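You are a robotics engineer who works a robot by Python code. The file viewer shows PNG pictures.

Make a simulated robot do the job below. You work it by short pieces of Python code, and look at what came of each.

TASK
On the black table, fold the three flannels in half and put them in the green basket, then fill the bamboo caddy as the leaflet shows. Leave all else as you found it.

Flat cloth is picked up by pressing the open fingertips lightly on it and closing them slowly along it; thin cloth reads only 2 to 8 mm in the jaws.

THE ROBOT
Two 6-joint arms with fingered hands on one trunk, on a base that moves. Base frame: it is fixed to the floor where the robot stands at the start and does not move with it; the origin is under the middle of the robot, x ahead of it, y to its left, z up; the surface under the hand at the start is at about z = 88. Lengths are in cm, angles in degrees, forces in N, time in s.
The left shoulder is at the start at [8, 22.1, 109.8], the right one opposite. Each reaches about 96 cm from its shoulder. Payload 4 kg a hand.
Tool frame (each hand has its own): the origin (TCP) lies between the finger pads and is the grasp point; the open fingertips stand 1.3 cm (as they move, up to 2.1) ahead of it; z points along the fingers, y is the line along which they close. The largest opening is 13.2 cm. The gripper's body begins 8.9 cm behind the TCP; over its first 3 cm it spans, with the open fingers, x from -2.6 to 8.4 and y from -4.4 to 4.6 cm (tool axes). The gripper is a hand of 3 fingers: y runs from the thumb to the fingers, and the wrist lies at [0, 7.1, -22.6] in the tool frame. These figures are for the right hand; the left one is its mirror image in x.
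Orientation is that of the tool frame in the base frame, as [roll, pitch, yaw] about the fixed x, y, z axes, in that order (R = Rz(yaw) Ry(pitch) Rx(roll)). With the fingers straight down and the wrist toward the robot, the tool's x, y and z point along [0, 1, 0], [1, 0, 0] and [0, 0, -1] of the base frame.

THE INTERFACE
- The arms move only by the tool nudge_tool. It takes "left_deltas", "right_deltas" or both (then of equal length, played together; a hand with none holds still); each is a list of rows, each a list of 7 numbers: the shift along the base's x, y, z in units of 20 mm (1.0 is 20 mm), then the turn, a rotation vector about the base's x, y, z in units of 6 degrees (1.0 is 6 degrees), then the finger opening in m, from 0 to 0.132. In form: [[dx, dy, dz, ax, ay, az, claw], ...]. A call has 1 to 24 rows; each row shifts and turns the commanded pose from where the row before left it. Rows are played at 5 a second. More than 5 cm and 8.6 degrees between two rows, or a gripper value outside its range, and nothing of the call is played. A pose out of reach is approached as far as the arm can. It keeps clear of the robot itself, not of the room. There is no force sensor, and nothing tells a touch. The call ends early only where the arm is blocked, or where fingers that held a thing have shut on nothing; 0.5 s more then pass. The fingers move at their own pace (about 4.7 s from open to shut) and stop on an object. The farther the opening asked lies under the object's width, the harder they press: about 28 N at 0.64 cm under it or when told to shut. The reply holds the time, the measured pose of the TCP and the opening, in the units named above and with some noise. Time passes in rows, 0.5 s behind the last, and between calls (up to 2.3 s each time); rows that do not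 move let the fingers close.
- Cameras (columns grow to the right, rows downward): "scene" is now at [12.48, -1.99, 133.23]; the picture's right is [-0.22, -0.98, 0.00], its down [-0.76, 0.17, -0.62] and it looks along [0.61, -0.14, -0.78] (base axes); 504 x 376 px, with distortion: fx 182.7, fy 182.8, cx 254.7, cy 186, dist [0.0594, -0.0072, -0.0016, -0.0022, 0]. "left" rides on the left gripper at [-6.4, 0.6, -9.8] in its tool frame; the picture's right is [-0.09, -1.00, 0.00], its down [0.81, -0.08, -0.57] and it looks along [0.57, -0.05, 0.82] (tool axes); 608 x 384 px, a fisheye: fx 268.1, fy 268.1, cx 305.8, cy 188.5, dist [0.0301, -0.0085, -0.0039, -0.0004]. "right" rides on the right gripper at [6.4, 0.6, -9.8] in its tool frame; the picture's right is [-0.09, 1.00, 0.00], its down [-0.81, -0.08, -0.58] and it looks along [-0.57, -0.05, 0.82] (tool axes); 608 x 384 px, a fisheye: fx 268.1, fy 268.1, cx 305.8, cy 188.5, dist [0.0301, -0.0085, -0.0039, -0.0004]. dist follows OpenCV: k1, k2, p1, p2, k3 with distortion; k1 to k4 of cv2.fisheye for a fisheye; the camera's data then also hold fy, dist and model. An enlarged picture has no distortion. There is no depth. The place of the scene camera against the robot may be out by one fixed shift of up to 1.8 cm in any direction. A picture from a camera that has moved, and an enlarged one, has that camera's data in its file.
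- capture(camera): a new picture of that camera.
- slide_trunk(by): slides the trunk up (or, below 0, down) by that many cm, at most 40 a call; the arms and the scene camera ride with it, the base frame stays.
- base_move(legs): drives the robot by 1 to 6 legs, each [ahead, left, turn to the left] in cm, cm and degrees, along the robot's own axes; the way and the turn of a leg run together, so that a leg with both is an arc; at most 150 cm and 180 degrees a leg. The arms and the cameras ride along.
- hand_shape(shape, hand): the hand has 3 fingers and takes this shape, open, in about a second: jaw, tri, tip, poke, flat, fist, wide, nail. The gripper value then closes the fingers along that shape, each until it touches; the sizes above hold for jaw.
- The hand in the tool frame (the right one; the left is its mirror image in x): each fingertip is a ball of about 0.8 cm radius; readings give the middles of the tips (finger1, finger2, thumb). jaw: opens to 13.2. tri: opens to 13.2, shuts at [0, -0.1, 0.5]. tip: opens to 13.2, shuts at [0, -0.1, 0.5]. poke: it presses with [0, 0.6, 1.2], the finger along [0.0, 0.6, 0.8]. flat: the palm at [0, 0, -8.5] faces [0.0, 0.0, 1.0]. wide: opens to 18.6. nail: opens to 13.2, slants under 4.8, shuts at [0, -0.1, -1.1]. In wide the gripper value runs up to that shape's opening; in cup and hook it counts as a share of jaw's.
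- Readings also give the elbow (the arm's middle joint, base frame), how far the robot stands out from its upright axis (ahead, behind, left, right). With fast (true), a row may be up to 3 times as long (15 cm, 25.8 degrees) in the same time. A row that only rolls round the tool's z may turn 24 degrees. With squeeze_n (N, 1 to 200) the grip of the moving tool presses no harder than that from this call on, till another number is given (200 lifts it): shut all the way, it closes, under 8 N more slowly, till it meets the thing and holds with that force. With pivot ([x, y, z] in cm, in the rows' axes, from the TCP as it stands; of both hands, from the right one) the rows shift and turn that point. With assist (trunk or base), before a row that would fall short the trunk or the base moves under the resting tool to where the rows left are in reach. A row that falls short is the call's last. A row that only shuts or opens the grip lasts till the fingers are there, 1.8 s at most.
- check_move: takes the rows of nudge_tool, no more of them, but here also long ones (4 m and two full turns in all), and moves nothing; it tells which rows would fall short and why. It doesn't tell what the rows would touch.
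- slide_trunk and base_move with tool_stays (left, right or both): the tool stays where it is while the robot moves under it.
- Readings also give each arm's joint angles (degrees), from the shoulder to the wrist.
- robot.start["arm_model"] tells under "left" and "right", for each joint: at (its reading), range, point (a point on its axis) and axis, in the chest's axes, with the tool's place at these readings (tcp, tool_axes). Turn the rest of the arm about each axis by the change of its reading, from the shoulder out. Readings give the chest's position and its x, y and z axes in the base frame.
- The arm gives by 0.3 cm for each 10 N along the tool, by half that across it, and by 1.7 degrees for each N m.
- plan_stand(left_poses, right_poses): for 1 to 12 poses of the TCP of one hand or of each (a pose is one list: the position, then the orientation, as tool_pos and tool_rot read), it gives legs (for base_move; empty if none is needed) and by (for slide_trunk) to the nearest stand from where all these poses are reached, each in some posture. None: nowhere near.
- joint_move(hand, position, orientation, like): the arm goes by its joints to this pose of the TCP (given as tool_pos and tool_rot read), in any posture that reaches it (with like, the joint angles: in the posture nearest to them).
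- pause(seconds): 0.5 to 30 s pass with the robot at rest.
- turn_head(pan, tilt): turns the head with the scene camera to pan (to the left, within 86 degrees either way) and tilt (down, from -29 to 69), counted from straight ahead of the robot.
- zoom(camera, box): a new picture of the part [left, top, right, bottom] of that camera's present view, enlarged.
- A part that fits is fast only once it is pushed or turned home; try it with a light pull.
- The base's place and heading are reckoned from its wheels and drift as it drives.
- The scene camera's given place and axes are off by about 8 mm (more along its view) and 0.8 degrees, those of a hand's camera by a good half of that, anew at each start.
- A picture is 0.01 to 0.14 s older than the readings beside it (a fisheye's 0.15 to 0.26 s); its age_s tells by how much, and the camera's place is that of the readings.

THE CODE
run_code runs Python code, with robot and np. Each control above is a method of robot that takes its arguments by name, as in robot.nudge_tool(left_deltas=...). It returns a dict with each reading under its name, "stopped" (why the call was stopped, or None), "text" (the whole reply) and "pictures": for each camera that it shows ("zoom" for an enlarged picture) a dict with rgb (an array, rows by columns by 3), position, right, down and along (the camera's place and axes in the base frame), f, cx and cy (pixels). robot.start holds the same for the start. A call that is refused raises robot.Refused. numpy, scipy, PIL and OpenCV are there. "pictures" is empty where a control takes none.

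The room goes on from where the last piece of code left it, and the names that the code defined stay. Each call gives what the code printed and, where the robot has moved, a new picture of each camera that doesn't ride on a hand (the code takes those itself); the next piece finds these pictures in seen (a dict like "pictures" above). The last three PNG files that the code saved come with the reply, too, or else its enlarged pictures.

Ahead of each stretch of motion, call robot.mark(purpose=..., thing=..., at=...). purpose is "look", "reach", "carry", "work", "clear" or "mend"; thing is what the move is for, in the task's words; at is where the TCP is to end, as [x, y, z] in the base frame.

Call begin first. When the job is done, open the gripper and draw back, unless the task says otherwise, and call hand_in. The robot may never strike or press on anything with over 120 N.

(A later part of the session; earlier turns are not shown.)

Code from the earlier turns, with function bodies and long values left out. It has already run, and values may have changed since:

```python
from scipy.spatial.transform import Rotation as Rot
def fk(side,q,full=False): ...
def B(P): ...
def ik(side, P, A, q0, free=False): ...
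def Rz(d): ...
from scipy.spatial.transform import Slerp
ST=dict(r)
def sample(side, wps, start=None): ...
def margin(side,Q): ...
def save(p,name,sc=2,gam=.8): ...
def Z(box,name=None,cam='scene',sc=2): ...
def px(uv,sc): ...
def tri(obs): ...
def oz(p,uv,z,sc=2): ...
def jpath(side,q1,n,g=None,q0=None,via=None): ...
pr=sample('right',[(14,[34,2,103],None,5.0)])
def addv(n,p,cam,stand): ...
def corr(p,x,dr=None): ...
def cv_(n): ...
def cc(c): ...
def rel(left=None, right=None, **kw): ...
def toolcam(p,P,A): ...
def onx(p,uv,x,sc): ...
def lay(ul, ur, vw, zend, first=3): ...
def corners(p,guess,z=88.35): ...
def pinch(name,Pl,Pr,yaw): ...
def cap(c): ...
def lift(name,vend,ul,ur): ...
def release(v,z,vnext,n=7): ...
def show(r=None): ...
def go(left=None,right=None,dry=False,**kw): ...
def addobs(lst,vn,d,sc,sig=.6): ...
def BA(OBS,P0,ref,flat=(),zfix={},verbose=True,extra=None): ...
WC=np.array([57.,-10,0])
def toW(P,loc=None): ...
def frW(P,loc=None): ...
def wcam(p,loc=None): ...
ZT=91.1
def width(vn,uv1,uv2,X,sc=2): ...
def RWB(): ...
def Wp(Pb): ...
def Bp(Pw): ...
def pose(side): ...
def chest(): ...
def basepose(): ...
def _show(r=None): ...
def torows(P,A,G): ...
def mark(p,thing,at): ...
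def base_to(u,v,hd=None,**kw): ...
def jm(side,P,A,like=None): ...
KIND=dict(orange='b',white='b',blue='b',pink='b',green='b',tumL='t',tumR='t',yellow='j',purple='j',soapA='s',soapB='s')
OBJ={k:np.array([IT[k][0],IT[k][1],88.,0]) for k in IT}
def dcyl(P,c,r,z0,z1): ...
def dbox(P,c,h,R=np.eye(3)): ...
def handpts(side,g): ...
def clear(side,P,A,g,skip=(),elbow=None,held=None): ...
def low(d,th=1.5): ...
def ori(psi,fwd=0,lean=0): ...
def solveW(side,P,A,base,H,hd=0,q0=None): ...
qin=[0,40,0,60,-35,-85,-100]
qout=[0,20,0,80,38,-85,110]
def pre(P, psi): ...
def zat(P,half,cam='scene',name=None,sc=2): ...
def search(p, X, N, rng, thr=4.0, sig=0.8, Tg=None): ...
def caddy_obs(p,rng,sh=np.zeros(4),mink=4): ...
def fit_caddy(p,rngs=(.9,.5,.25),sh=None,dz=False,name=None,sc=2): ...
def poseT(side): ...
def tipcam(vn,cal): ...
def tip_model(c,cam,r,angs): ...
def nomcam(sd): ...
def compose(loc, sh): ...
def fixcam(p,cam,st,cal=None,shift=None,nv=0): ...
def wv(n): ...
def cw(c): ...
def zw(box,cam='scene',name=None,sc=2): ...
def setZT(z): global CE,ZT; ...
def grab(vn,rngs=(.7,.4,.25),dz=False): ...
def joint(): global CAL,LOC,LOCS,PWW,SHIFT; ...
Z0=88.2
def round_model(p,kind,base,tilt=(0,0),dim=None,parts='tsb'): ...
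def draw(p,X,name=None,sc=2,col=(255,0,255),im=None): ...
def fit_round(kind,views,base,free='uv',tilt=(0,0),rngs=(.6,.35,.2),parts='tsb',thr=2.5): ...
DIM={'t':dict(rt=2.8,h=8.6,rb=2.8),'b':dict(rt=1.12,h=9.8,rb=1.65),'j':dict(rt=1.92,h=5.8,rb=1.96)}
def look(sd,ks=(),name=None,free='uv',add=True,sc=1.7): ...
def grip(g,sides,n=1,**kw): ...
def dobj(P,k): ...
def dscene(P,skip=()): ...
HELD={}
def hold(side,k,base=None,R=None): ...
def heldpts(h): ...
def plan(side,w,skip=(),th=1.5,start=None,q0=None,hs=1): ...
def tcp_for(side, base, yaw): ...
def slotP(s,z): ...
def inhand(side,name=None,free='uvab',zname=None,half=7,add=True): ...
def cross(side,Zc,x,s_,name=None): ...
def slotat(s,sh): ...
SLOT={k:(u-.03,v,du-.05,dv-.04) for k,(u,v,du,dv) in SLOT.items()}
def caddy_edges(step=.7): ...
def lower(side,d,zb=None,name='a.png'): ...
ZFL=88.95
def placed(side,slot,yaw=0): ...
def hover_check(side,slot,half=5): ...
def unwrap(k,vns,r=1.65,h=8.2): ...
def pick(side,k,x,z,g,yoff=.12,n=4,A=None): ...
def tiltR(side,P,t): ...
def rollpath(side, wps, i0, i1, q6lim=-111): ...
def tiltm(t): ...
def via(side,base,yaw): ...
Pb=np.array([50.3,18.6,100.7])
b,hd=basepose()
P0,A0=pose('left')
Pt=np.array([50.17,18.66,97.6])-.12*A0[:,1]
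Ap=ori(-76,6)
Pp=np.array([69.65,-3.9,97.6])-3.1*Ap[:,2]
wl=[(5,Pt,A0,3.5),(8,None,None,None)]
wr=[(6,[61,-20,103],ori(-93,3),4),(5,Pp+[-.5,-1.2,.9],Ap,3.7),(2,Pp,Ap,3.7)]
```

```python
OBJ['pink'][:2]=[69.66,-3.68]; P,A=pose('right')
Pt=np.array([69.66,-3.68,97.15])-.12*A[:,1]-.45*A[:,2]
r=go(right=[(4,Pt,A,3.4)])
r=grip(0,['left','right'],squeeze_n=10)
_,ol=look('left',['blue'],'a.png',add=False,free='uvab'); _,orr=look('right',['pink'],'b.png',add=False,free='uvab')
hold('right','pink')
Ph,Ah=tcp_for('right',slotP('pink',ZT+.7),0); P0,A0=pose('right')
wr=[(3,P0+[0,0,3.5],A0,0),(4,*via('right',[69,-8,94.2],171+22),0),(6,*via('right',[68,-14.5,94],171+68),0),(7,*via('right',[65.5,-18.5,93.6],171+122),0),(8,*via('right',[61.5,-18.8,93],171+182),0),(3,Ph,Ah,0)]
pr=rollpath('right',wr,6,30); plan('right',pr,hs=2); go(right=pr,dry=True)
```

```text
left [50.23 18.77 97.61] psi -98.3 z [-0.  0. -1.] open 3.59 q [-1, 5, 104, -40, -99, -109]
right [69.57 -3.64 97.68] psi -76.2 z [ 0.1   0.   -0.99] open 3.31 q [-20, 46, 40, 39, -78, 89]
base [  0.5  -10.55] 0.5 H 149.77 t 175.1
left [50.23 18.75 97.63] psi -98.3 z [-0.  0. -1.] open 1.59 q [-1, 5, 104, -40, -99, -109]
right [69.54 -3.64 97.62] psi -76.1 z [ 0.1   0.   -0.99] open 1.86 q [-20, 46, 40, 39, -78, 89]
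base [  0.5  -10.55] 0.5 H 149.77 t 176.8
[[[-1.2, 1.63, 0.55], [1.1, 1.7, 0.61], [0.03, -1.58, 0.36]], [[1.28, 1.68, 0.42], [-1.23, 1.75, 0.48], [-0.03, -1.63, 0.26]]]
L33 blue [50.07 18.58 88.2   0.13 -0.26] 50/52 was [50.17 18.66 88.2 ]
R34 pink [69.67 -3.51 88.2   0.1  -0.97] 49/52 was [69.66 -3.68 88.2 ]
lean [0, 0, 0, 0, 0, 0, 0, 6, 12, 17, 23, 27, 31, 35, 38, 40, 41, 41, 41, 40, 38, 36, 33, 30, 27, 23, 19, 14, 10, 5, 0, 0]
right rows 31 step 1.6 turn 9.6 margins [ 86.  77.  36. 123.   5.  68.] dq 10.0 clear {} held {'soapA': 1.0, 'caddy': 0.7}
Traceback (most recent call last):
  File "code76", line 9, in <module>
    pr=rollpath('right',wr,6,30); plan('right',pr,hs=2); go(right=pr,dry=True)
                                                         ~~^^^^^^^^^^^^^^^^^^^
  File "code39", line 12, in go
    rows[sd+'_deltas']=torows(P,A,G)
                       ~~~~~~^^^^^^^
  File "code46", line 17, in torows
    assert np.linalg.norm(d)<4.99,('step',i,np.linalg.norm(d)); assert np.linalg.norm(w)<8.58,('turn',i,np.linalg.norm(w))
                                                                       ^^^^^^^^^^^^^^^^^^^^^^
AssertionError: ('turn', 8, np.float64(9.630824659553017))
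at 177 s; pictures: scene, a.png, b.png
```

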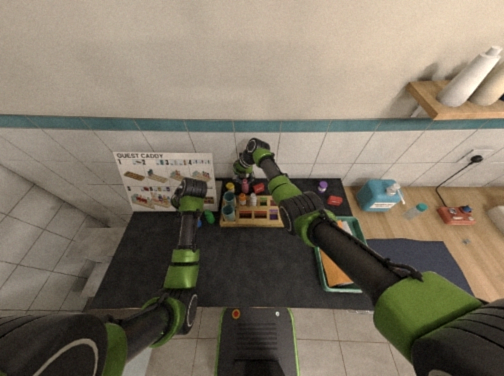

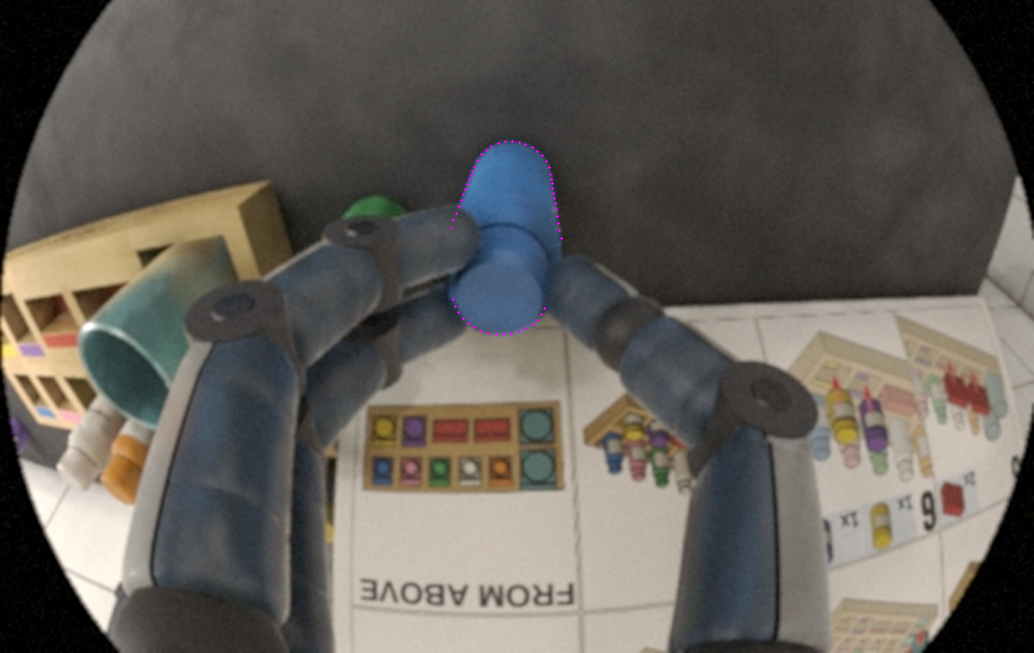

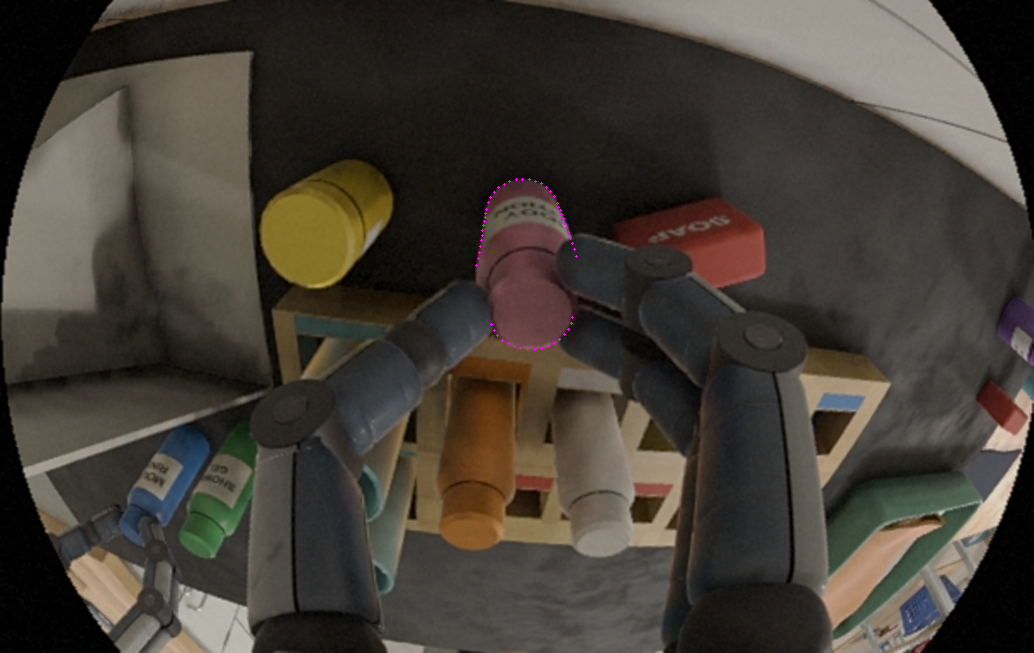

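```python
def retime(path,turn=8.1,step=4.5):
    P,A,G=path; d=[max(1,np.linalg.norm(P[i+1]-P[i])/step,np.degrees(Rot.from_matrix(A[i+1]@A[i].T).magnitude())/turn) for i in range(len(P)-1)]
    s=np.r_[0,np.cumsum(d)]; t=np.linspace(0,s[-1],int(np.ceil(s[-1]))+1)
    return np.stack([np.interp(t,s,P[:,j]) for j in range(3)],1),Slerp(s,Rot.from_matrix(A))(t).as_matrix(),np.interp(t,s,G)
hold('right','pink',np.array([69.63,-3.55,Z0]),tiltm((0,-.7))@Rz(171)); hold('left','blue',np.array([50.14,18.6,Z0]))
Ph,Ah=tcp_for('right',slotP('pink',ZT+.7),0)
wr=[(3,P0+[0,0,3.5],A0,0),(4,*via('right',[69.3,-8,94.2],171+22),0),(6,*via('right',[70,-14.5,93],171+68),0),(6,*via('right',[69.5,-18,92.5],171+115),0),(7,*via('right',[63,-18.8,93],171+172),0),(4,Ph,Ah,0)]
pr=retime(rollpath('right',wr,6,29,-112)); plan('right',pr,hs=2,th=2.5); go(right=pr,dry=True)
```

```text
lean [0, 0, 0, 0, 0, 0, 0, 5, 10, 14, 19, 22, 26, 29, 31, 32, 33, 33, 32, 31, 29, 27, 25, 22, 19, 16, 12, 8, 4, 0, 0]
right rows 31 step 1.6 turn 8.1 margins [ 86.  77.  36. 124.   4.  68.] dq 9.0 clear {'wall': 1.8} held {'soapA': 0.7, 'caddy': 0.7}
right margins [ 86.  77.  36. 124.   4.  68.] end [ -21.   28.    0.   77.  -40. -106. -104.] maxstep 9.0
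every row is in reach
at 177 s; pictures: scene
```

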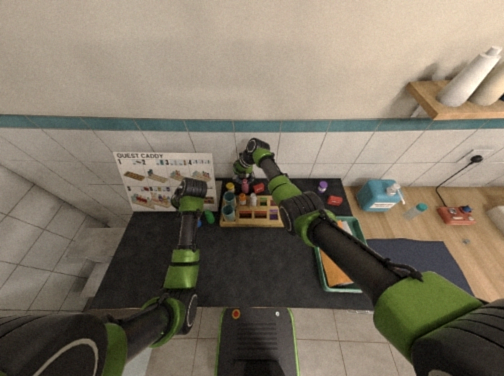

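```python
wr=[(3,P0+[0,0,4],A0,0),(4,*via('right',[69.3,-8,94.9],171+22),0),(6,*via('right',[70,-14.5,93.9],171+68),0),(6,*via('right',[69.5,-18,92.8],171+115),0),(7,*via('right',[63,-18.8,93.1],171+172),0),(4,Ph,Ah,0)]
pr=retime(rollpath('right',wr,6,29,-112)); plan('right',pr,hs=2,th=2.5)
mark('carry','pink bottle',Ph-[0,0,3.1])
if go(right=pr,dry=True):
    r=go(right=pr); o=hover_check('right','pink',4.5)
```

```text
lean [0, 0, 0, 0, 0, 0, 0, 5, 10, 15, 19, 23, 27, 30, 32, 33, 34, 34, 33, 32, 31, 29, 26, 23, 20, 16, 12, 8, 4, 0, 0]
right rows 31 step 1.6 turn 8.1 margins [ 86.  77.  36. 124.   4.  68.] dq 9.0 clear {'wall': 1.8} held {'soapA': 1.5, 'caddy': 0.7}
right margins [ 86.  77.  36. 124.   4.  68.] end [ -21.   28.    0.   77.  -40. -106. -104.] maxstep 9.0
every row is in reach
left [50.21 18.74 97.61] psi -98.3 z [-0.  0. -1.] open 1.56 q [-1, 5, 104, -40, -99, -109]
right [ 60.7  -18.73 101.47] psi 112.8 z [-0.11 -0.01 -0.99] open 1.7 q [-21, 28, 77, -40, -106, -105]
base [  0.49 -10.55] 0.5 H 149.77 t 184.3
R35 pink expected [ 60.56 -18.74  92.05] seen [ 60.38 -18.58  92.05   0.02  -0.01] 52/52 | caddy [-0.31 -0.16  0.28 -0.  ] 142 252
scene: thing [ 60.55 -18.57  92.05] 15/30 caddy [-0.03 -0.22  0.13 -0.  ] 132 205
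off hand [0.03 0.29] scene [-0.06  0.37] handzoom [0.11 0.33] 32/34 30 38
at 184 s; pictures: scene, c.png, b.png, a.png
```

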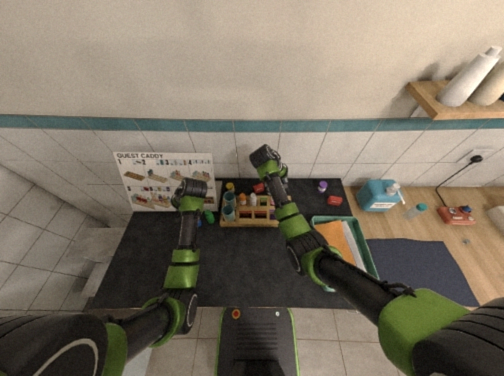

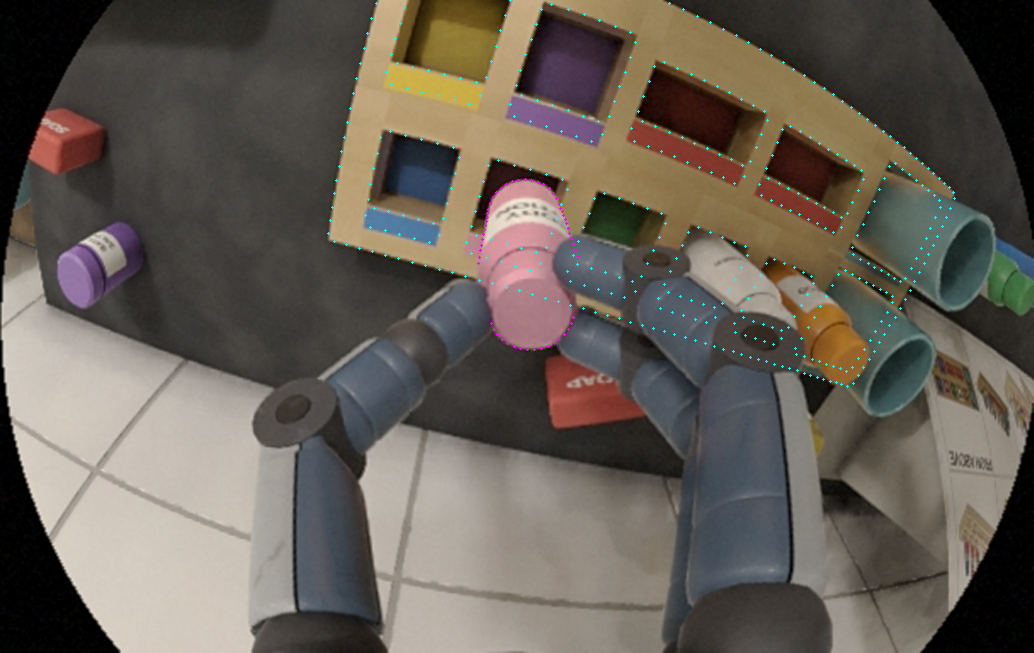

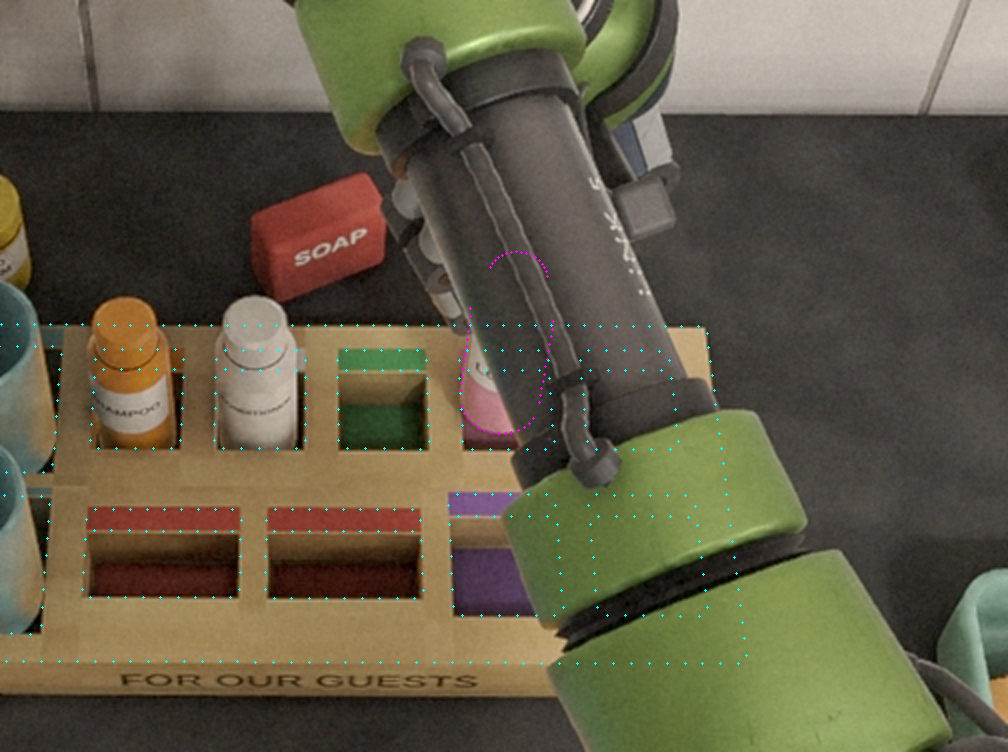

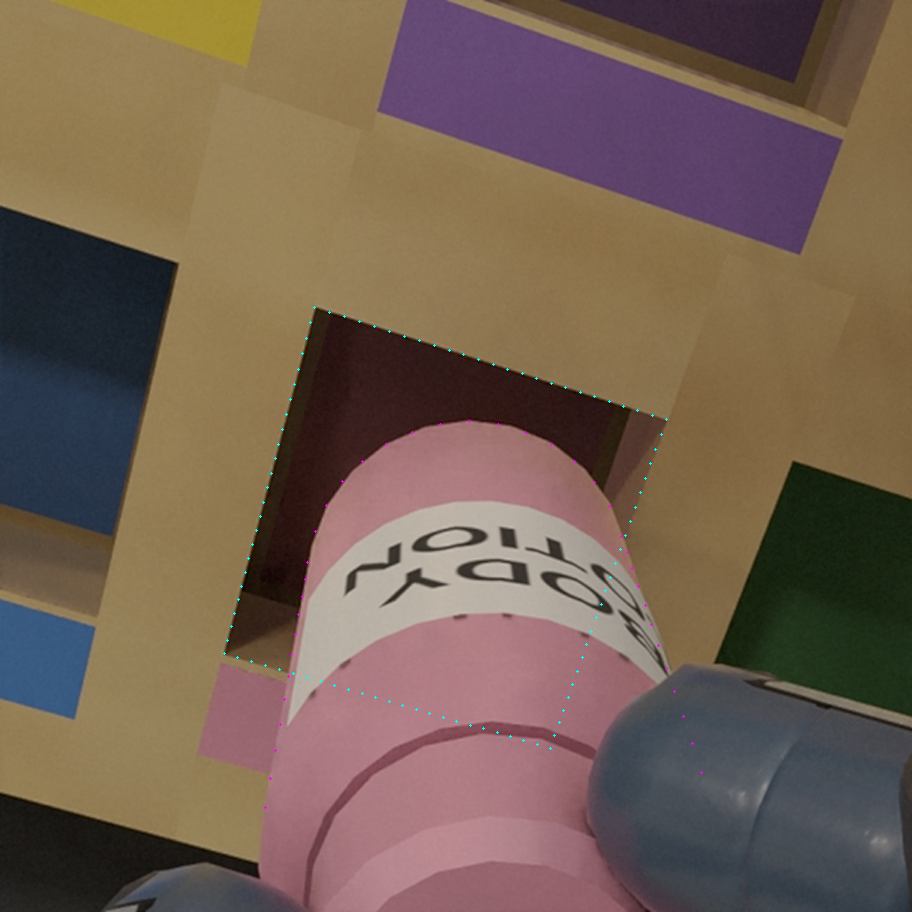

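```python
r=lower('right',(-.14,-.33),ZFL+.05)
x,s_=inhand('right','a.png',add=False)
```

```text
left [50.23 18.74 97.62] psi -98.3 z [-0.  0. -1.] open 1.56 q [-1, 5, 104, -40, -99, -109]
right [ 60.58 -19.02  98.42] psi 112.8 z [-0.11 -0.01 -0.99] open 1.7 q [-21, 27, 74, -39, -102, -102]
base [  0.5  -10.55] 0.5 H 149.77 t 186.4
z error 0.0
R36 pink expected [ 60.44 -19.02  89.  ] seen [ 60.21 -18.86  89.     0.47  -0.29] 38/45 | caddy [-0.19 -0.11 -0.12 -0.  ] 130 236
at 186 s; pictures: scene, a.png
```

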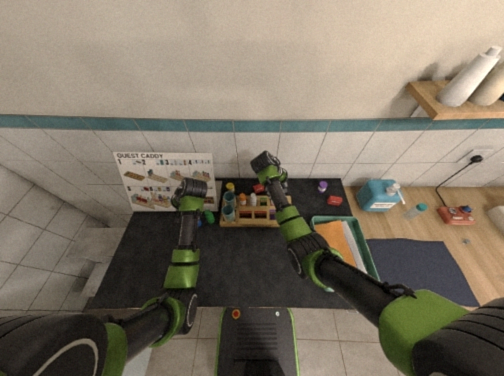

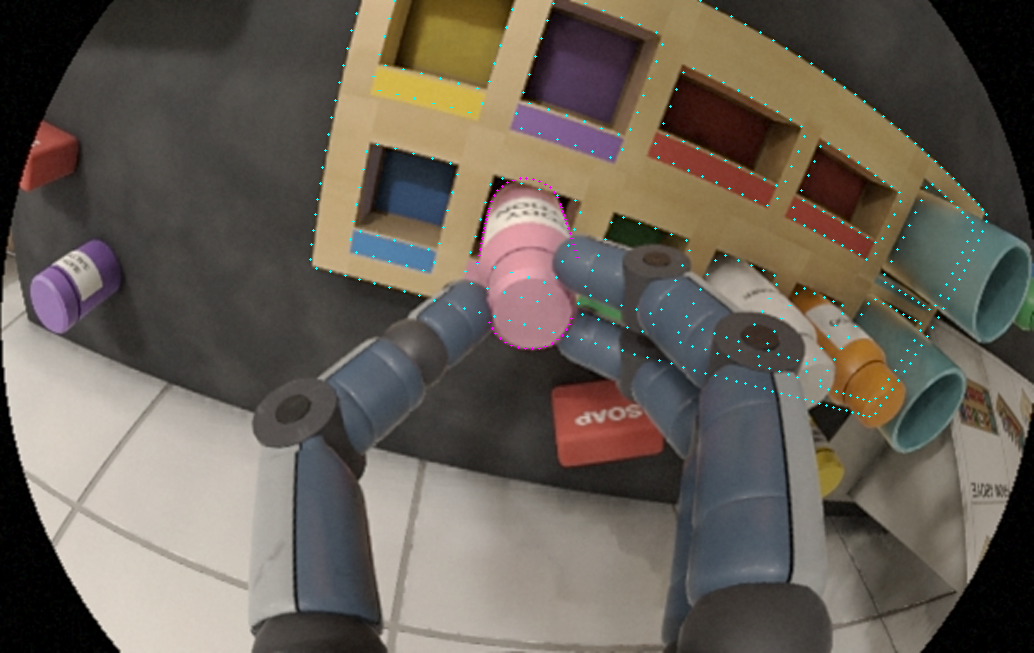

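```python
placed('right','pink')
Ph,Ah=tcp_for('left',slotP('blue',ZT+.7),0); P0,A0=pose('left'); y0=-166.5
wl=[(3,P0+[-.6,0,1.8],A0,0),(4,*via('left',[44.5,11,90.3],y0-3),0),(5,*via('left',[44.5,-4,91],y0),0),(5,*via('left',[48,-18,92.6],y0+22),0),(6,*via('left',[52,-25.5,92.6],y0+65),0),(7,*via('left',[56,-26,92.8],y0+115),0),(6,*via('left',[59.8,-24.6,92.9],y0+157),0),(3,Ph,Ah,0)]
pl=retime(rollpath('left',wl,8,37,-112)); plan('left',pl,hs=2,th=2.)
n=len(pl[0])-1
R0_,AR0=pose('right')
wr=[(1,R0_,AR0,2.4),(2,R0_,AR0,3.1),(3,R0_+[0,0,3.4],AR0,3.1),(9,[53,-49,102],ori(130),4.2),(n-15,None,None,4.2)]
plan('right',wr,skip=['pink']); go(left=pl,right=wr,dry=True)
```

```text
lean [0, 0, 0, 0, 0, 0, 0, 0, 0, 5, 10, 15, 20, 25, 29, 33, 36, 39, 41, 43, 44, 44, 44, 43, 42, 41, 39, 37, 34, 31, 28, 24, 21, 17, 13, 9, 4, 0, 0, 0]
left rows 40 step 3.1 turn 7.9 margins [ 63.  62.  29. 120.   4.  61.] dq 8.0 clear {'green': 1.8} held {'pink': 1.9, 'table': 1.4, 'caddy': 0.6}
right rows 40 step 5.1 turn 2.0 margins [ 86.  73.  39. 124.   9.  23.] dq 6.0 clear {} held {}
left margins [ 63.  62.  29. 120.   4.  61.] end [-29.  41.   0.  55.  40. -91.  99.] maxstep 8.0
Traceback (most recent call last):
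  File "code80", line 8, in <module>
    plan('right',wr,skip=['pink']); go(left=pl,right=wr,dry=True)
                                    ~~^^^^^^^^^^^^^^^^^^^^^^^^^^^
  File "code39", line 12, in go
    rows[sd+'_deltas']=torows(P,A,G)
                       ~~~~~~^^^^^^^
  File "code46", line 17, in torows
    assert np.linalg.norm(d)<4.99,('step',i,np.linalg.norm(d)); assert np.linalg.norm(w)<8.58,('turn',i,np.linalg.norm(w))
           ^^^^^^^^^^^^^^^^^^^^^^
AssertionError: ('step', 11, np.float64(5.133438772029893))
at 186 s; pictures: none, as the robot has not moved
```

```python
wl=[(3,P0+[-.6,0,1.8],A0,0),(4,*via('left',[44.5,11,90.3],y0-3),0),(5,*via('left',[44.5,-4,91.3],y0-3),0),(5,*via('left',[49,-20,92.9],y0+15),0),(6,*via('left',[56,-29,92.4],y0+58),0),(7,*via('left',[60,-29.5,92.4],y0+110),0),(6,*via('left',[60.6,-25.3,92.9],y0+155),0),(3,Ph,Ah,0)]
pl=retime(rollpath('left',wl,11,37,-112)); Ql=plan('left',pl,hs=2,th=2.)
n=len(pl[0])-1
wr=[(1,R0_,AR0,2.4),(2,R0_,AR0,3.1),(3,R0_+[0,0,3.4],AR0,3.1),(12,[52,-55,102],ori(122),4.2),(n-18,None,None,4.2)]
Qr=plan('right',wr,skip=['pink']); ok=go(left=pl,right=wr,dry=True)
def armgap(pl,pr,Ql,Qr):
    c,C=chest(); m=[]
    for i in range(len(Ql)):
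        S=[]
        for sd,p,Q in (('left',pl,Ql),('right',pr,Qr)):
            h=handpts(sd,4); X=h[:,:3]@p[1][i].T+p[0][i]; el=C@fk(sd,Q[i],True)[2][3]+c; f=np.linspace(0,1,7)[1:,None]
            S.append((np.r_[X,X[-1]*(1-f)+el*f],np.r_[h[:,3],np.full(6,5.5)]))
        m.append((np.linalg.norm(S[0][0][:,None]-S[1][0][None],axis=2)-S[0][1][:,None]-S[1][1][None]).min())
    return round(min(m),1),int(np.argmin(m))
print(armgap(pl,sample('right',wr),Ql,Qr))
```

```text
lean [0, 0, 0, 0, 0, 0, 0, 0, 0, 0, 0, 0, 16, 31, 44, 55, 63, 66, 67, 66, 66, 64, 63, 60, 58, 55, 52, 48, 44, 40, 36, 31, 26, 21, 16, 11, 5, 0, 0, 0]
left rows 44 step 3.2 turn 7.9 margins [ 60.  55.  27. 119.  -4.  61.] dq 9.0 clear {'green': 1.8} held {'pink': 1.9, 'table': 1.4, 'caddy': 0.7}
right rows 44 step 4.6 turn 0.9 margins [ 84.  76.  42. 124.   9.  24.] dq 6.0 clear {} held {}
left margins [ 60.  55.  27. 119.  -4.  61.] end [-29.  41.   0.  55.  40. -91.  99.] maxstep 9.0
right margins [ 84.  76.  42. 124.   9.  24.] end [  23.   10.    0.  105.  -22.  -81. -148.] maxstep 6.0
left hand would fall short: row 5, 6 (row 5: joint 5 at its end (1 is at the shoulder); short by 0.7 cm and 0.0 degrees; the last pose is in reach with the trunk moved by -20.0 cm; with assist the robot looks for a place from which the rows are in reach)
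(np.float64(8.7), 10)
at 186 s; pictures: scene
```

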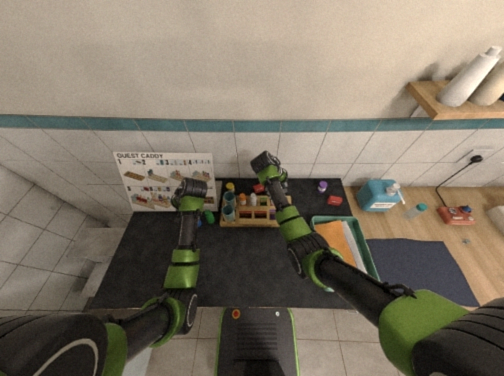

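```python
from scipy.optimize import linprog
def rollpath(side,wps,i0,i1,q6lim=-112):
    P,A,G=sample(side,wps); c,C=chest(); q=np.array(ST[side+'_joint angles'],float); n=len(P); need=np.zeros(n)
    for i in range(n):
        for t in np.arange(0,60,1.5):
            qq,e=ik(side,C.T@(P[i]-c),C.T@tiltR(side,P[i],t)@A[i],q,free=True)
            if (qq[5]>q6lim and e<.05 and qq[3]>18) or not(i0<i<i1): break
        q=qq; need[i]=t
    D2=np.diff(np.eye(n),2,axis=0)
    s=linprog(np.ones(n),A_ub=np.r_[D2,-D2],b_ub=np.full(2*(n-2),1.0),bounds=[(need[i],None) if i0<i<i1 else (0,0) for i in range(n)])
    t=s.x if s.success else need; print('need',need.astype(int).tolist(),'\nlean',t.round(0).astype(int).tolist(),s.success)
    return P,np.array([tiltR(side,p,x)@a for p,x,a in zip(P,t,A)]),G
wl=[(3,P0+[-.6,0,1.8],A0,0),(4,*via('left',[44.5,11,90.3],y0-3),0),(5,*via('left',[45,-4,91.3],y0-3),0),(5,*via('left',[50,-20,92.7],y0+12),0),(6,*via('left',[57,-29,92.2],y0+56),0),(7,*via('left',[60.5,-29.5,92.4],y0+110),0),(6,*via('left',[60.6,-25.3,92.9],y0+155),0),(3,Ph,Ah,0)]
pl=retime(rollpath('left',wl,2,38,-112)); Ql=plan('left',pl,hs=2,th=2.)
n=len(pl[0])-1
wr=[(1,R0_,AR0,2.4),(2,R0_,AR0,3.1),(3,R0_+[0,0,3.4],AR0,3.1),(12,[52,-55,102],ori(122),4.2),(n-18,None,None,4.2)]
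Qr=plan('right',wr,skip=['pink']); ok=go(left=pl,right=wr,dry=True); print(armgap(pl,sample('right',wr),Ql,Qr))
```

```text
need [0, 0, 0, 0, 0, 0, 0, 0, 0, 3, 7, 12, 15, 21, 24, 28, 30, 31, 33, 34, 36, 34, 33, 33, 31, 28, 10, 10, 10, 10, 9, 7, 4, 1, 0, 0, 0, 0, 0, 0] 
lean [0, 0, 0, 0, 0, 0, 0, 0, 2, 4, 8, 12, 16, 21, 25, 28, 31, 32, 33, 35, 36, 36, 35, 34, 32, 28, 24, 19, 15, 12, 10, 8, 4, 2, 0, 0, 0, 0, 0, 0] True
left rows 40 step 3.6 turn 8.0 margins [ 63.  64.  21. 120.   3.  61.] dq 9.0 clear {'green': 1.8} held {'pink': 1.9, 'table': 1.4, 'caddy': 0.7}
right rows 40 step 4.6 turn 0.9 margins [ 84.  76.  42. 124.   9.  24.] dq 6.0 clear {} held {}
left margins [ 63.  64.  21. 120.   3.  61.] end [-29.  41.   0.  55.  40. -91.  99.] maxstep 9.0
right margins [ 84.  76.  42. 124.   9.  24.] end [  23.   10.    0.  105.  -22.  -81. -148.] maxstep 6.0
every row is in reach
(np.float64(9.3), 9)
at 186 s; pictures: scene
```

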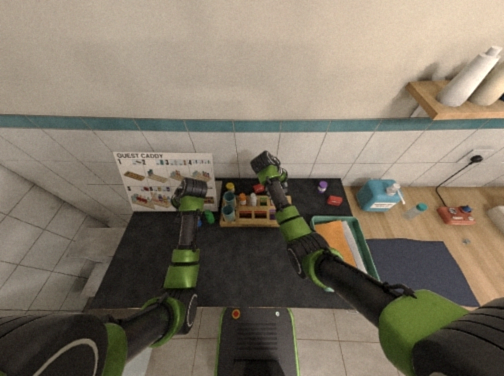

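```python
mark('carry','blue bottle',Ph-[0,0,3.1])
r=go(left=pl,right=wr)
o=hover_check('left','blue',4.5)
```

```text
left [ 60.55 -24.04 101.38] psi 68.3 z [ 0.  0. -1.] open 1.63 q [-29, 40, 56, 40, -91, 99]
right [ 52.09 -55.02 101.9 ] psi 122.2 z [-0.  0. -1.] open 4.05 q [23, 10, 106, -22, -82, -148]
base [  0.5  -10.55] 0.5 H 149.77 t 196.4
L37 blue expected [ 60.66 -23.88  91.95] seen [ 60.9  -24.26  91.95  -3.05   1.65] 32/47 | caddy [-0.26 -0.08  1.22 -0.  ] 95 154
scene: thing [ 60.59 -24.    91.95] 24/29 caddy [ 0.01 -0.18 -0.27 -0.  ] 140 184
off hand [ 0.25 -0.32] scene [0.02 0.14] handzoom [ 0.43 -0.43] 23/31 31 40
at 196 s; pictures: scene, c.png, b.png, a.png
```

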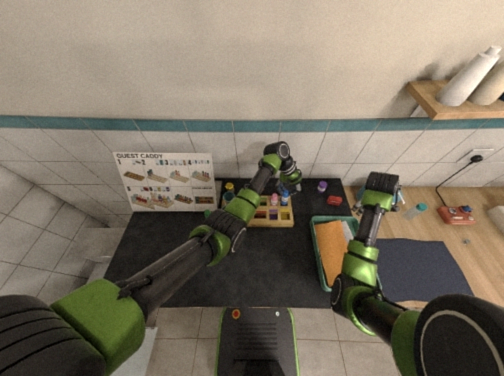

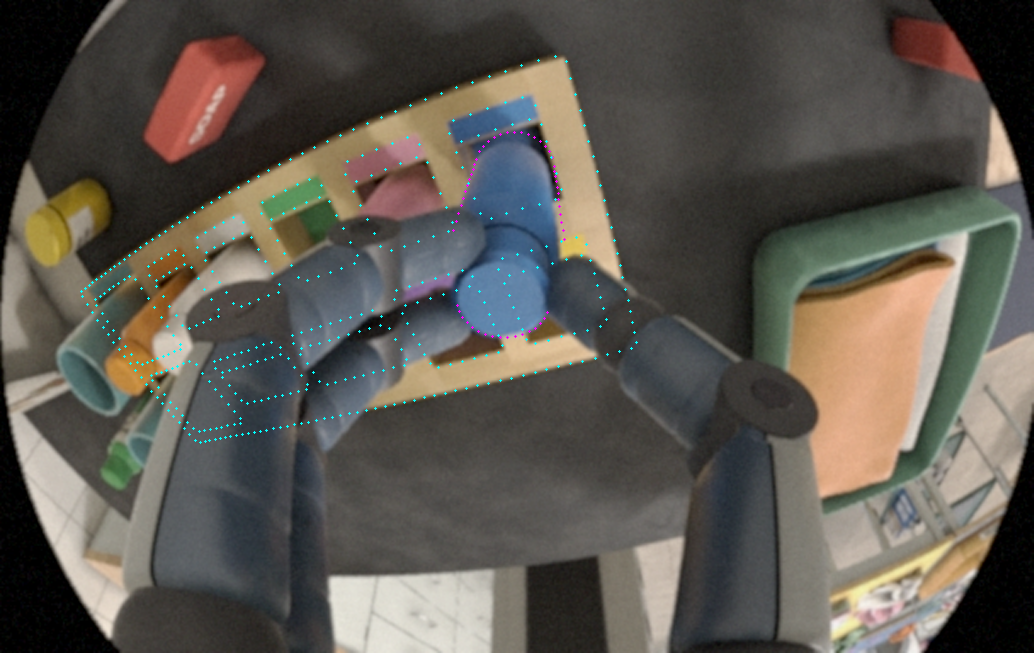

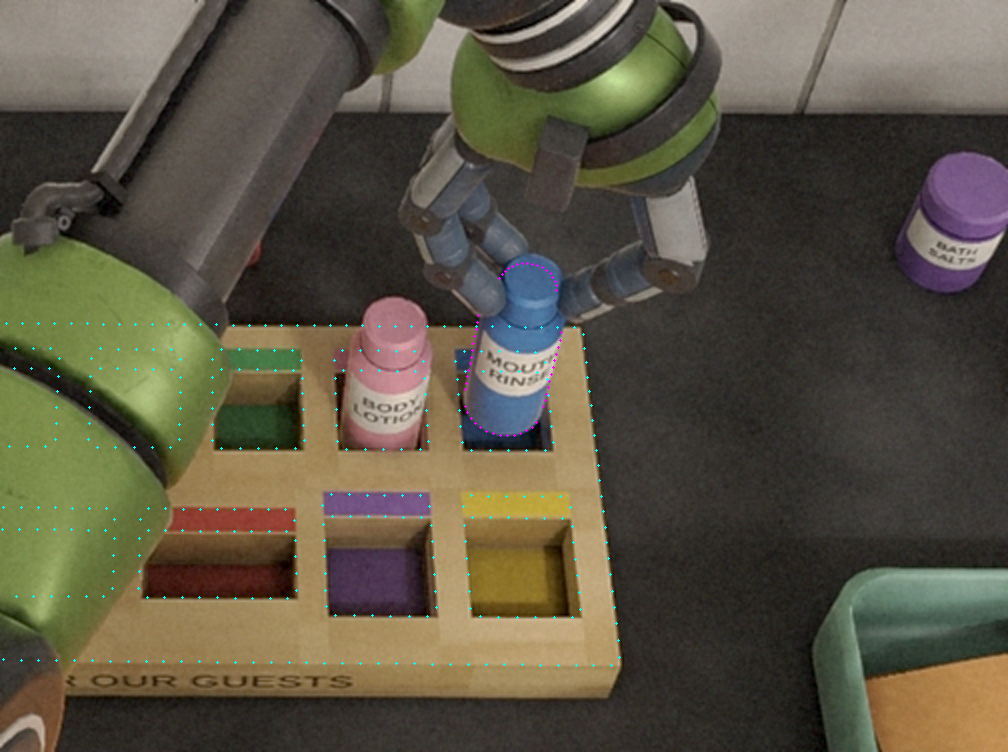

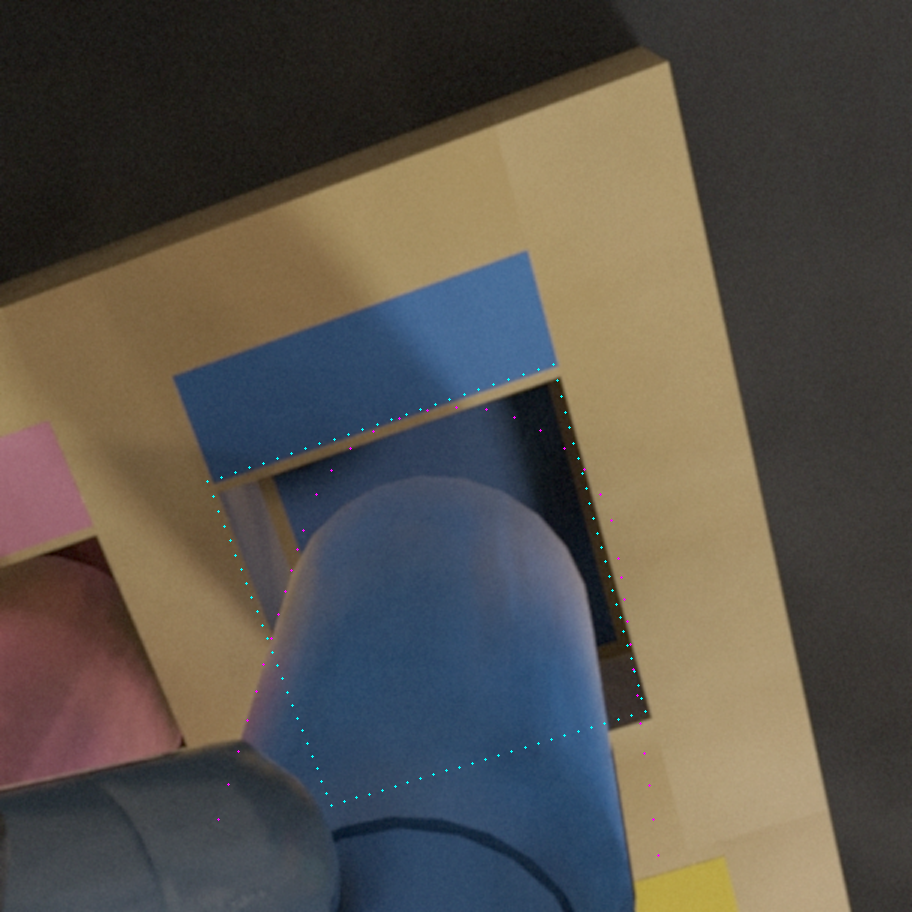

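```python
def fine(side,slot,half=4.2,b=None,rngs=(.3,.15),name='a.png'):
    global ZH
    h=HELD[side]; k=h['k']; P,A=pose(side); b=A@h['b']+P if b is None else np.array(b); R=A@h['R']; tl=(np.degrees(R[0,2]),np.degrees(R[1,2]))
    p=cw(side); d=p['position']-b; d[2]=0; d/=np.linalg.norm(d)
    ZH=Zh=zat(b+d*DIM[KIND[k]]['rb']*.3,half,side)
    x3,q=fit_round(KIND[k],[Zh],b,'uv',tl,rngs=rngs,parts='b',thr=1.0)
    u,v,du,dv=SLOT[slot]; t=np.linspace(-1,1,25)
    rect=np.array([[u+a*du/2,v+c*dv/2,ZT] for s in t for a,c in((s,1),(s,-1),(1,s),(-1,s))])
    s3,a,n=fit_caddy(Zh,(.5,.3,.15),sh=[-.15,-.15,0,0]); rect=(rect-WC)@Rz(s3[2]).T+WC+[s3[0],s3[1],0]
    sc=1.5; im=draw(Zh,round_model(Zh,KIND[k],x3[:3],tuple(x3[3:5]))[0],None,sc); draw(Zh,rect,name,sc,(0,255,255),im)
    o=x3[:2]-slotat(slot,s3)[:2]; print('foot',x3[:3],q,'slot',slotat(slot,s3)[:2],a,n,'off',o); return o
o=fine('left','blue',b=[60.45,-23.9,91.95])
```

```text
foot [ 60.45 -23.94  91.95] 14/14 slot [ 60.61 -23.95] 29 39 off [-0.16  0.  ]
at 196 s; pictures: a.png
```

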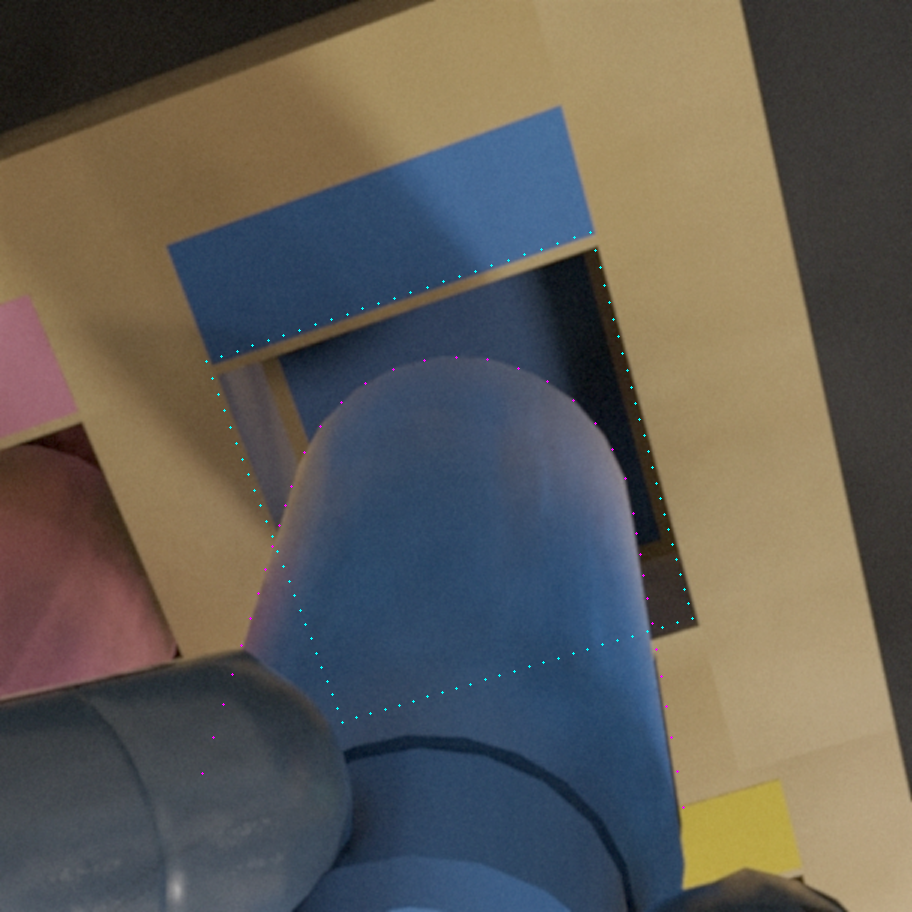

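```python
r=lower('left',(0.02,-.07),ZFL+.05)
save(cw('left'),'a.png',1.7); Zc=zat([60,-20,93],12,name='b.png')
```

```text
left [ 60.58 -24.13  98.46] psi 68.2 z [ 0.  0. -1.] open 1.63 q [-29, 41, 51, 40, -87, 96]
right [ 52.09 -55.03 101.89] psi 122.2 z [-0.  0. -1.] open 4.05 q [23, 10, 106, -22, -82, -148]
base [  0.5  -10.55] 0.5 H 149.77 t 199.1
z error 0.03
at 199 s; pictures: scene, a.png, b.png
```

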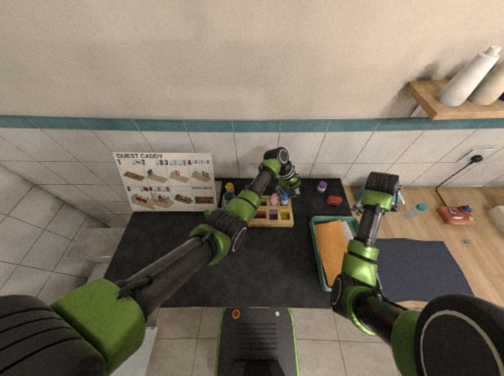

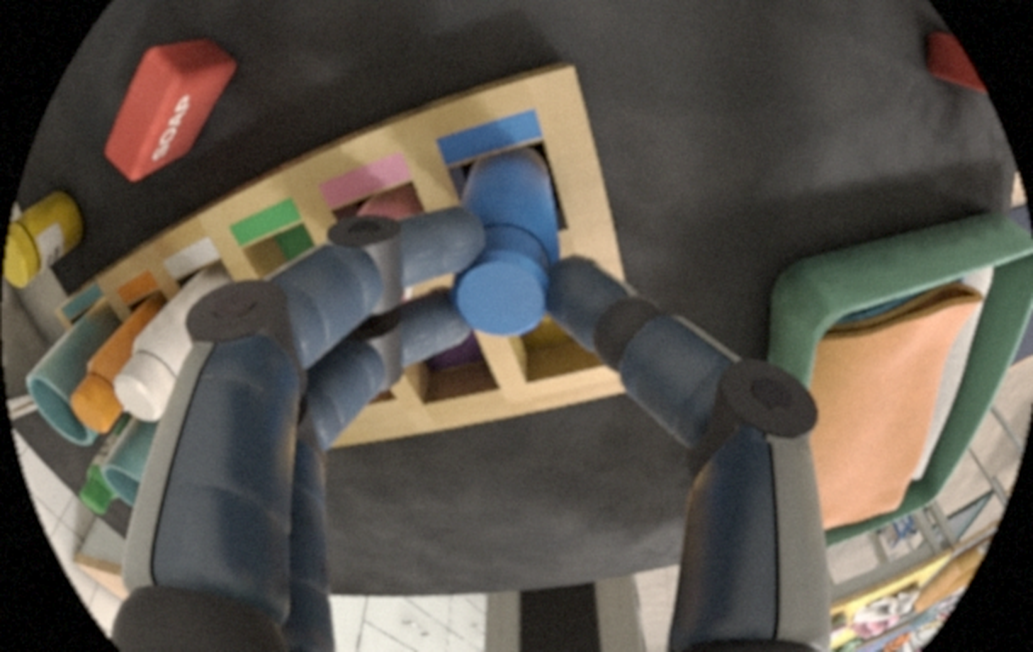

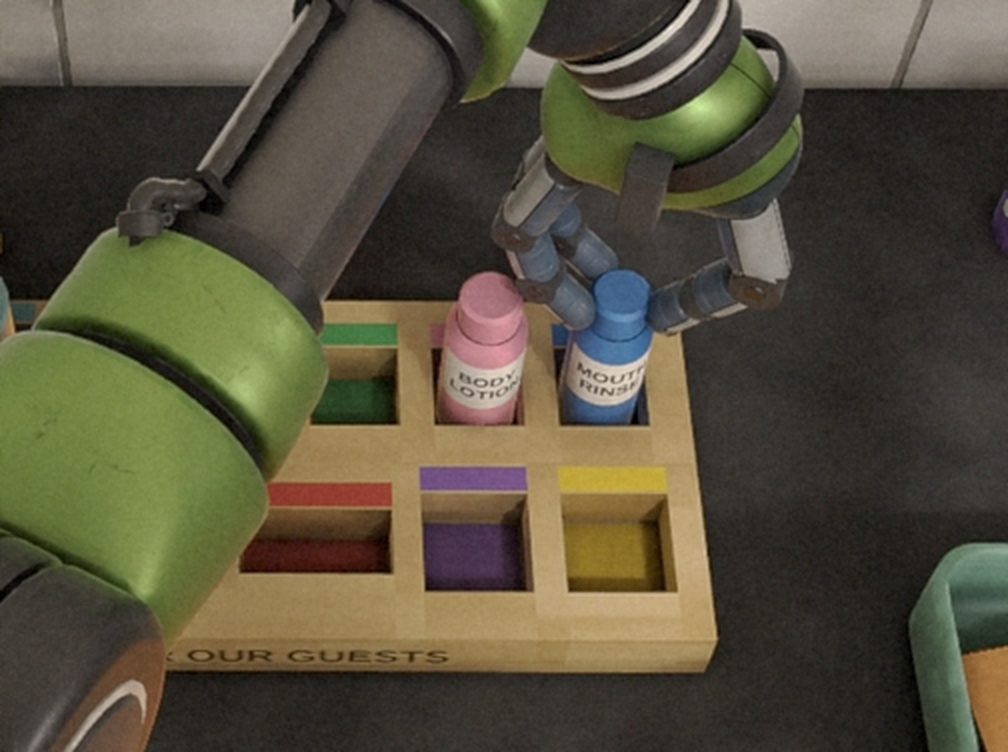

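```python
for psi in (84,88,92,96):
    o=[]
    for P,AA,q0,sk,g in (((52.1,12.5,97.6),ori(psi),qout,'green',3.6),((52.1,12.5,100.5),ori(psi),qout,'green',3.6),((60.6,-13.5,101.5),ori(psi-186),qin,'green',1.7),((60.6,-13.5,98.4),ori(psi-186),qin,'green',2.7)):
        q,e,el=solveW('left',P,AA,b,149.8,hd,q0); o.append((q[5].round(0).tolist(),low(clear('left',np.array(P),AA,g,[sk,'blue'],el),2)))
    print(psi,o)
```

```text
84 [(-113.0, {}), (-117.0, {}), (-110.0, {}), (-107.0, {'pink': 0.4, 'white': 0.5})]
88 [(-111.0, {}), (-114.0, {}), (-112.0, {}), (-108.0, {'pink': 0.5, 'white': 0.5})]
92 [(-109.0, {}), (-112.0, {}), (-114.0, {}), (-110.0, {'pink': 0.6, 'white': 0.4})]
96 [(-106.0, {}), (-110.0, {}), (-116.0, {}), (-112.0, {'pink': 0.8, 'white': 0.4})]
at 199 s; pictures: none, as the robot has not moved
```

```python
placed('left','blue')
P0,A0=pose('left'); Pg=np.array([52.2,12.35,100.4])
wl=[(1,P0,A0,2.3),(2,P0+[0,-.15,0],A0,2.8),(3,P0+[0,-.15,3.4],A0,2.8),(6,[55.5,-5,102],ori(82),3.6),(5,Pg+[.2,-1,.4],ori(90),3.7),(1,Pg,ori(90),3.7)]
plan('left',wl,skip=['blue'])
mark('reach','green bottle',Pg-[0,0,2.8])
if go(left=wl,dry=True): r=go(left=wl)
_,ol=look('left',['green'],'a.png')
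```

```text
left rows 18 step 4.3 turn 2.3 margins [ 78.  78.  46. 120.   2.  65.] dq 8.0 clear {'pink': 0.6} held {}
left margins [ 78.  78.  46. 120.   2.  65.] end [  10.   12.    0.  100.   43. -113.   97.] maxstep 8.0
every row is in reach
left [ 52.12  12.41 100.37] psi 89.9 z [ 0.   -0.01 -1.  ] open 3.61 q [10, 11, 101, 44, -113, 97]
right [ 52.09 -54.95 101.93] psi 122.2 z [-0.  0. -1.] open 4.05 q [23, 10, 106, -22, -81, -148]
base [  0.5  -10.55] 0.5 H 149.77 t 204.5
L38 green [52.24 12.33 88.2   0.    0.  ] 51/55 was [52.1 12.5 88.2]
L38 caddy [ 0.01 -0.06  0.05 -0.  ] 65 157
at 204 s; pictures: scene, a.png
```

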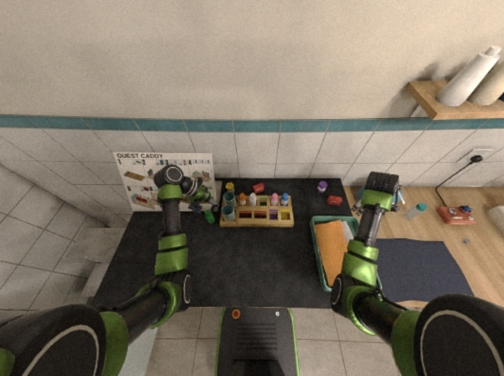

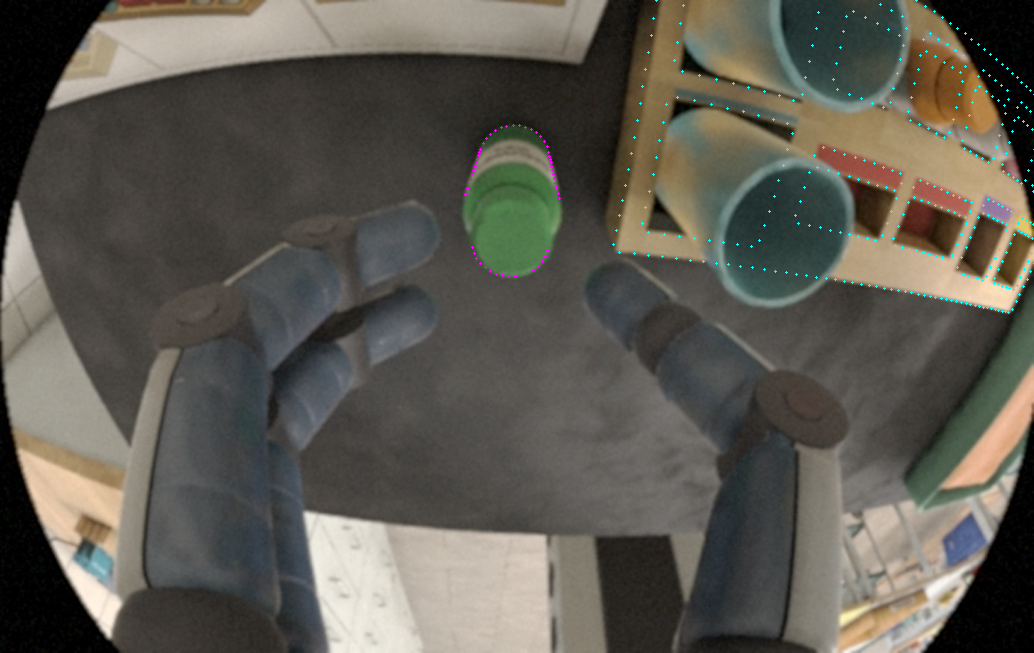

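```python
r=pick('left','green',[52.19,12.33],97.6,3.4)
_,ol=look('left',['green'],'a.png',add=False,free='uvab')
g_=ol['green']; hold('left','green',np.array([g_[0]-.13,g_[1],Z0]),tiltm((g_[3]+.9,g_[4]))@Rz(-174))
Ph,Ah=tcp_for('left',slotP('green',ZT+.7)+[-.12,-.08,0],0); P0,A0=pose('left'); y0=186
wl=[(3,P0+[-1,0,1.8],A0,0),(4,*via('left',[45,8,90.2],y0-15),0),(6,*via('left',[43.5,-3,90.6],y0-62),0),(7,*via('left',[45.5,-12,91.6],y0-115),0),(7,*via('left',[50,-13.3,92.4],y0-168),0),(4,*via('left',[55.5,-13.4,92.6],y0-186),0),(4,Ph+[-.5,0,.2],Ah,0),(2,Ph,Ah,0)]
pl=retime(rollpath('left',wl,1,36,-113)); Ql=plan('left',pl,hs=2,th=2.5); ok=go(left=pl,dry=True)
```

```text
left rows 4 step 0.7 turn 0.0 margins [ 97.  77.  47. 120.   2.  75.] dq 1.0 clear {} held {}
left [52.22 12.13 97.67] psi 89.9 z [-0.   -0.01 -1.  ] open 3.36 q [9, 10, 97, 43, -110, 94]
right [ 52.09 -54.96 101.93] psi 122.2 z [-0.  0. -1.] open 4.05 q [23, 10, 106, -22, -81, -148]
base [  0.5  -10.55] 0.5 H 149.77 t 205.7
left [52.21 12.11 97.58] psi 89.9 z [-0.   -0.01 -1.  ] open 1.73 q [9, 10, 97, 42, -110, 94]
right [ 52.09 -54.96 101.93] psi 122.2 z [-0.  0. -1.] open 4.05 q [23, 10, 106, -22, -81, -148]
base [  0.5  -10.55] 0.5 H 149.77 t 207.3
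[[[-1.25, 1.65, 0.5], [1.27, 1.63, 0.53], [-0.02, -1.48, 0.27]]]
L39 green [52.22 11.98 88.2  -0.19  1.79] 51/52 was [52.19 12.33 88.2 ]
need [0, 0, 0, 0, 3, 6, 7, 9, 13, 18, 21, 24, 25, 28, 31, 33, 34, 36, 37, 39, 40, 40, 40, 40, 39, 37, 34, 31, 28, 24, 19, 15, 12, 9, 6, 4, 0, 0] 
lean [0, 0, 0, 0, 3, 6, 8, 9, 14, 18, 21, 24, 26, 28, 32, 33, 34, 36, 38, 39, 40, 40, 40, 40, 39, 38, 34, 32, 28, 24, 20, 15, 12, 9, 6, 4, 0, 0] False
left rows 38 step 2.3 turn 8.0 margins [ 69.  57.  25. 121.   2.  76.] dq 8.0 clear {'pink': 2.5, 'white': 2.3} held {'tumL': 1.9, 'pink': 1.5, 'white': 2.0, 'table': 1.4, 'caddy': 0.5}
left margins [ 69.  57.  25. 121.   2.  76.] end [ -32.   38.    0.   61.  -37. -113.  -76.] maxstep 8.0
every row is in reach
at 207 s; pictures: scene, a.png
```

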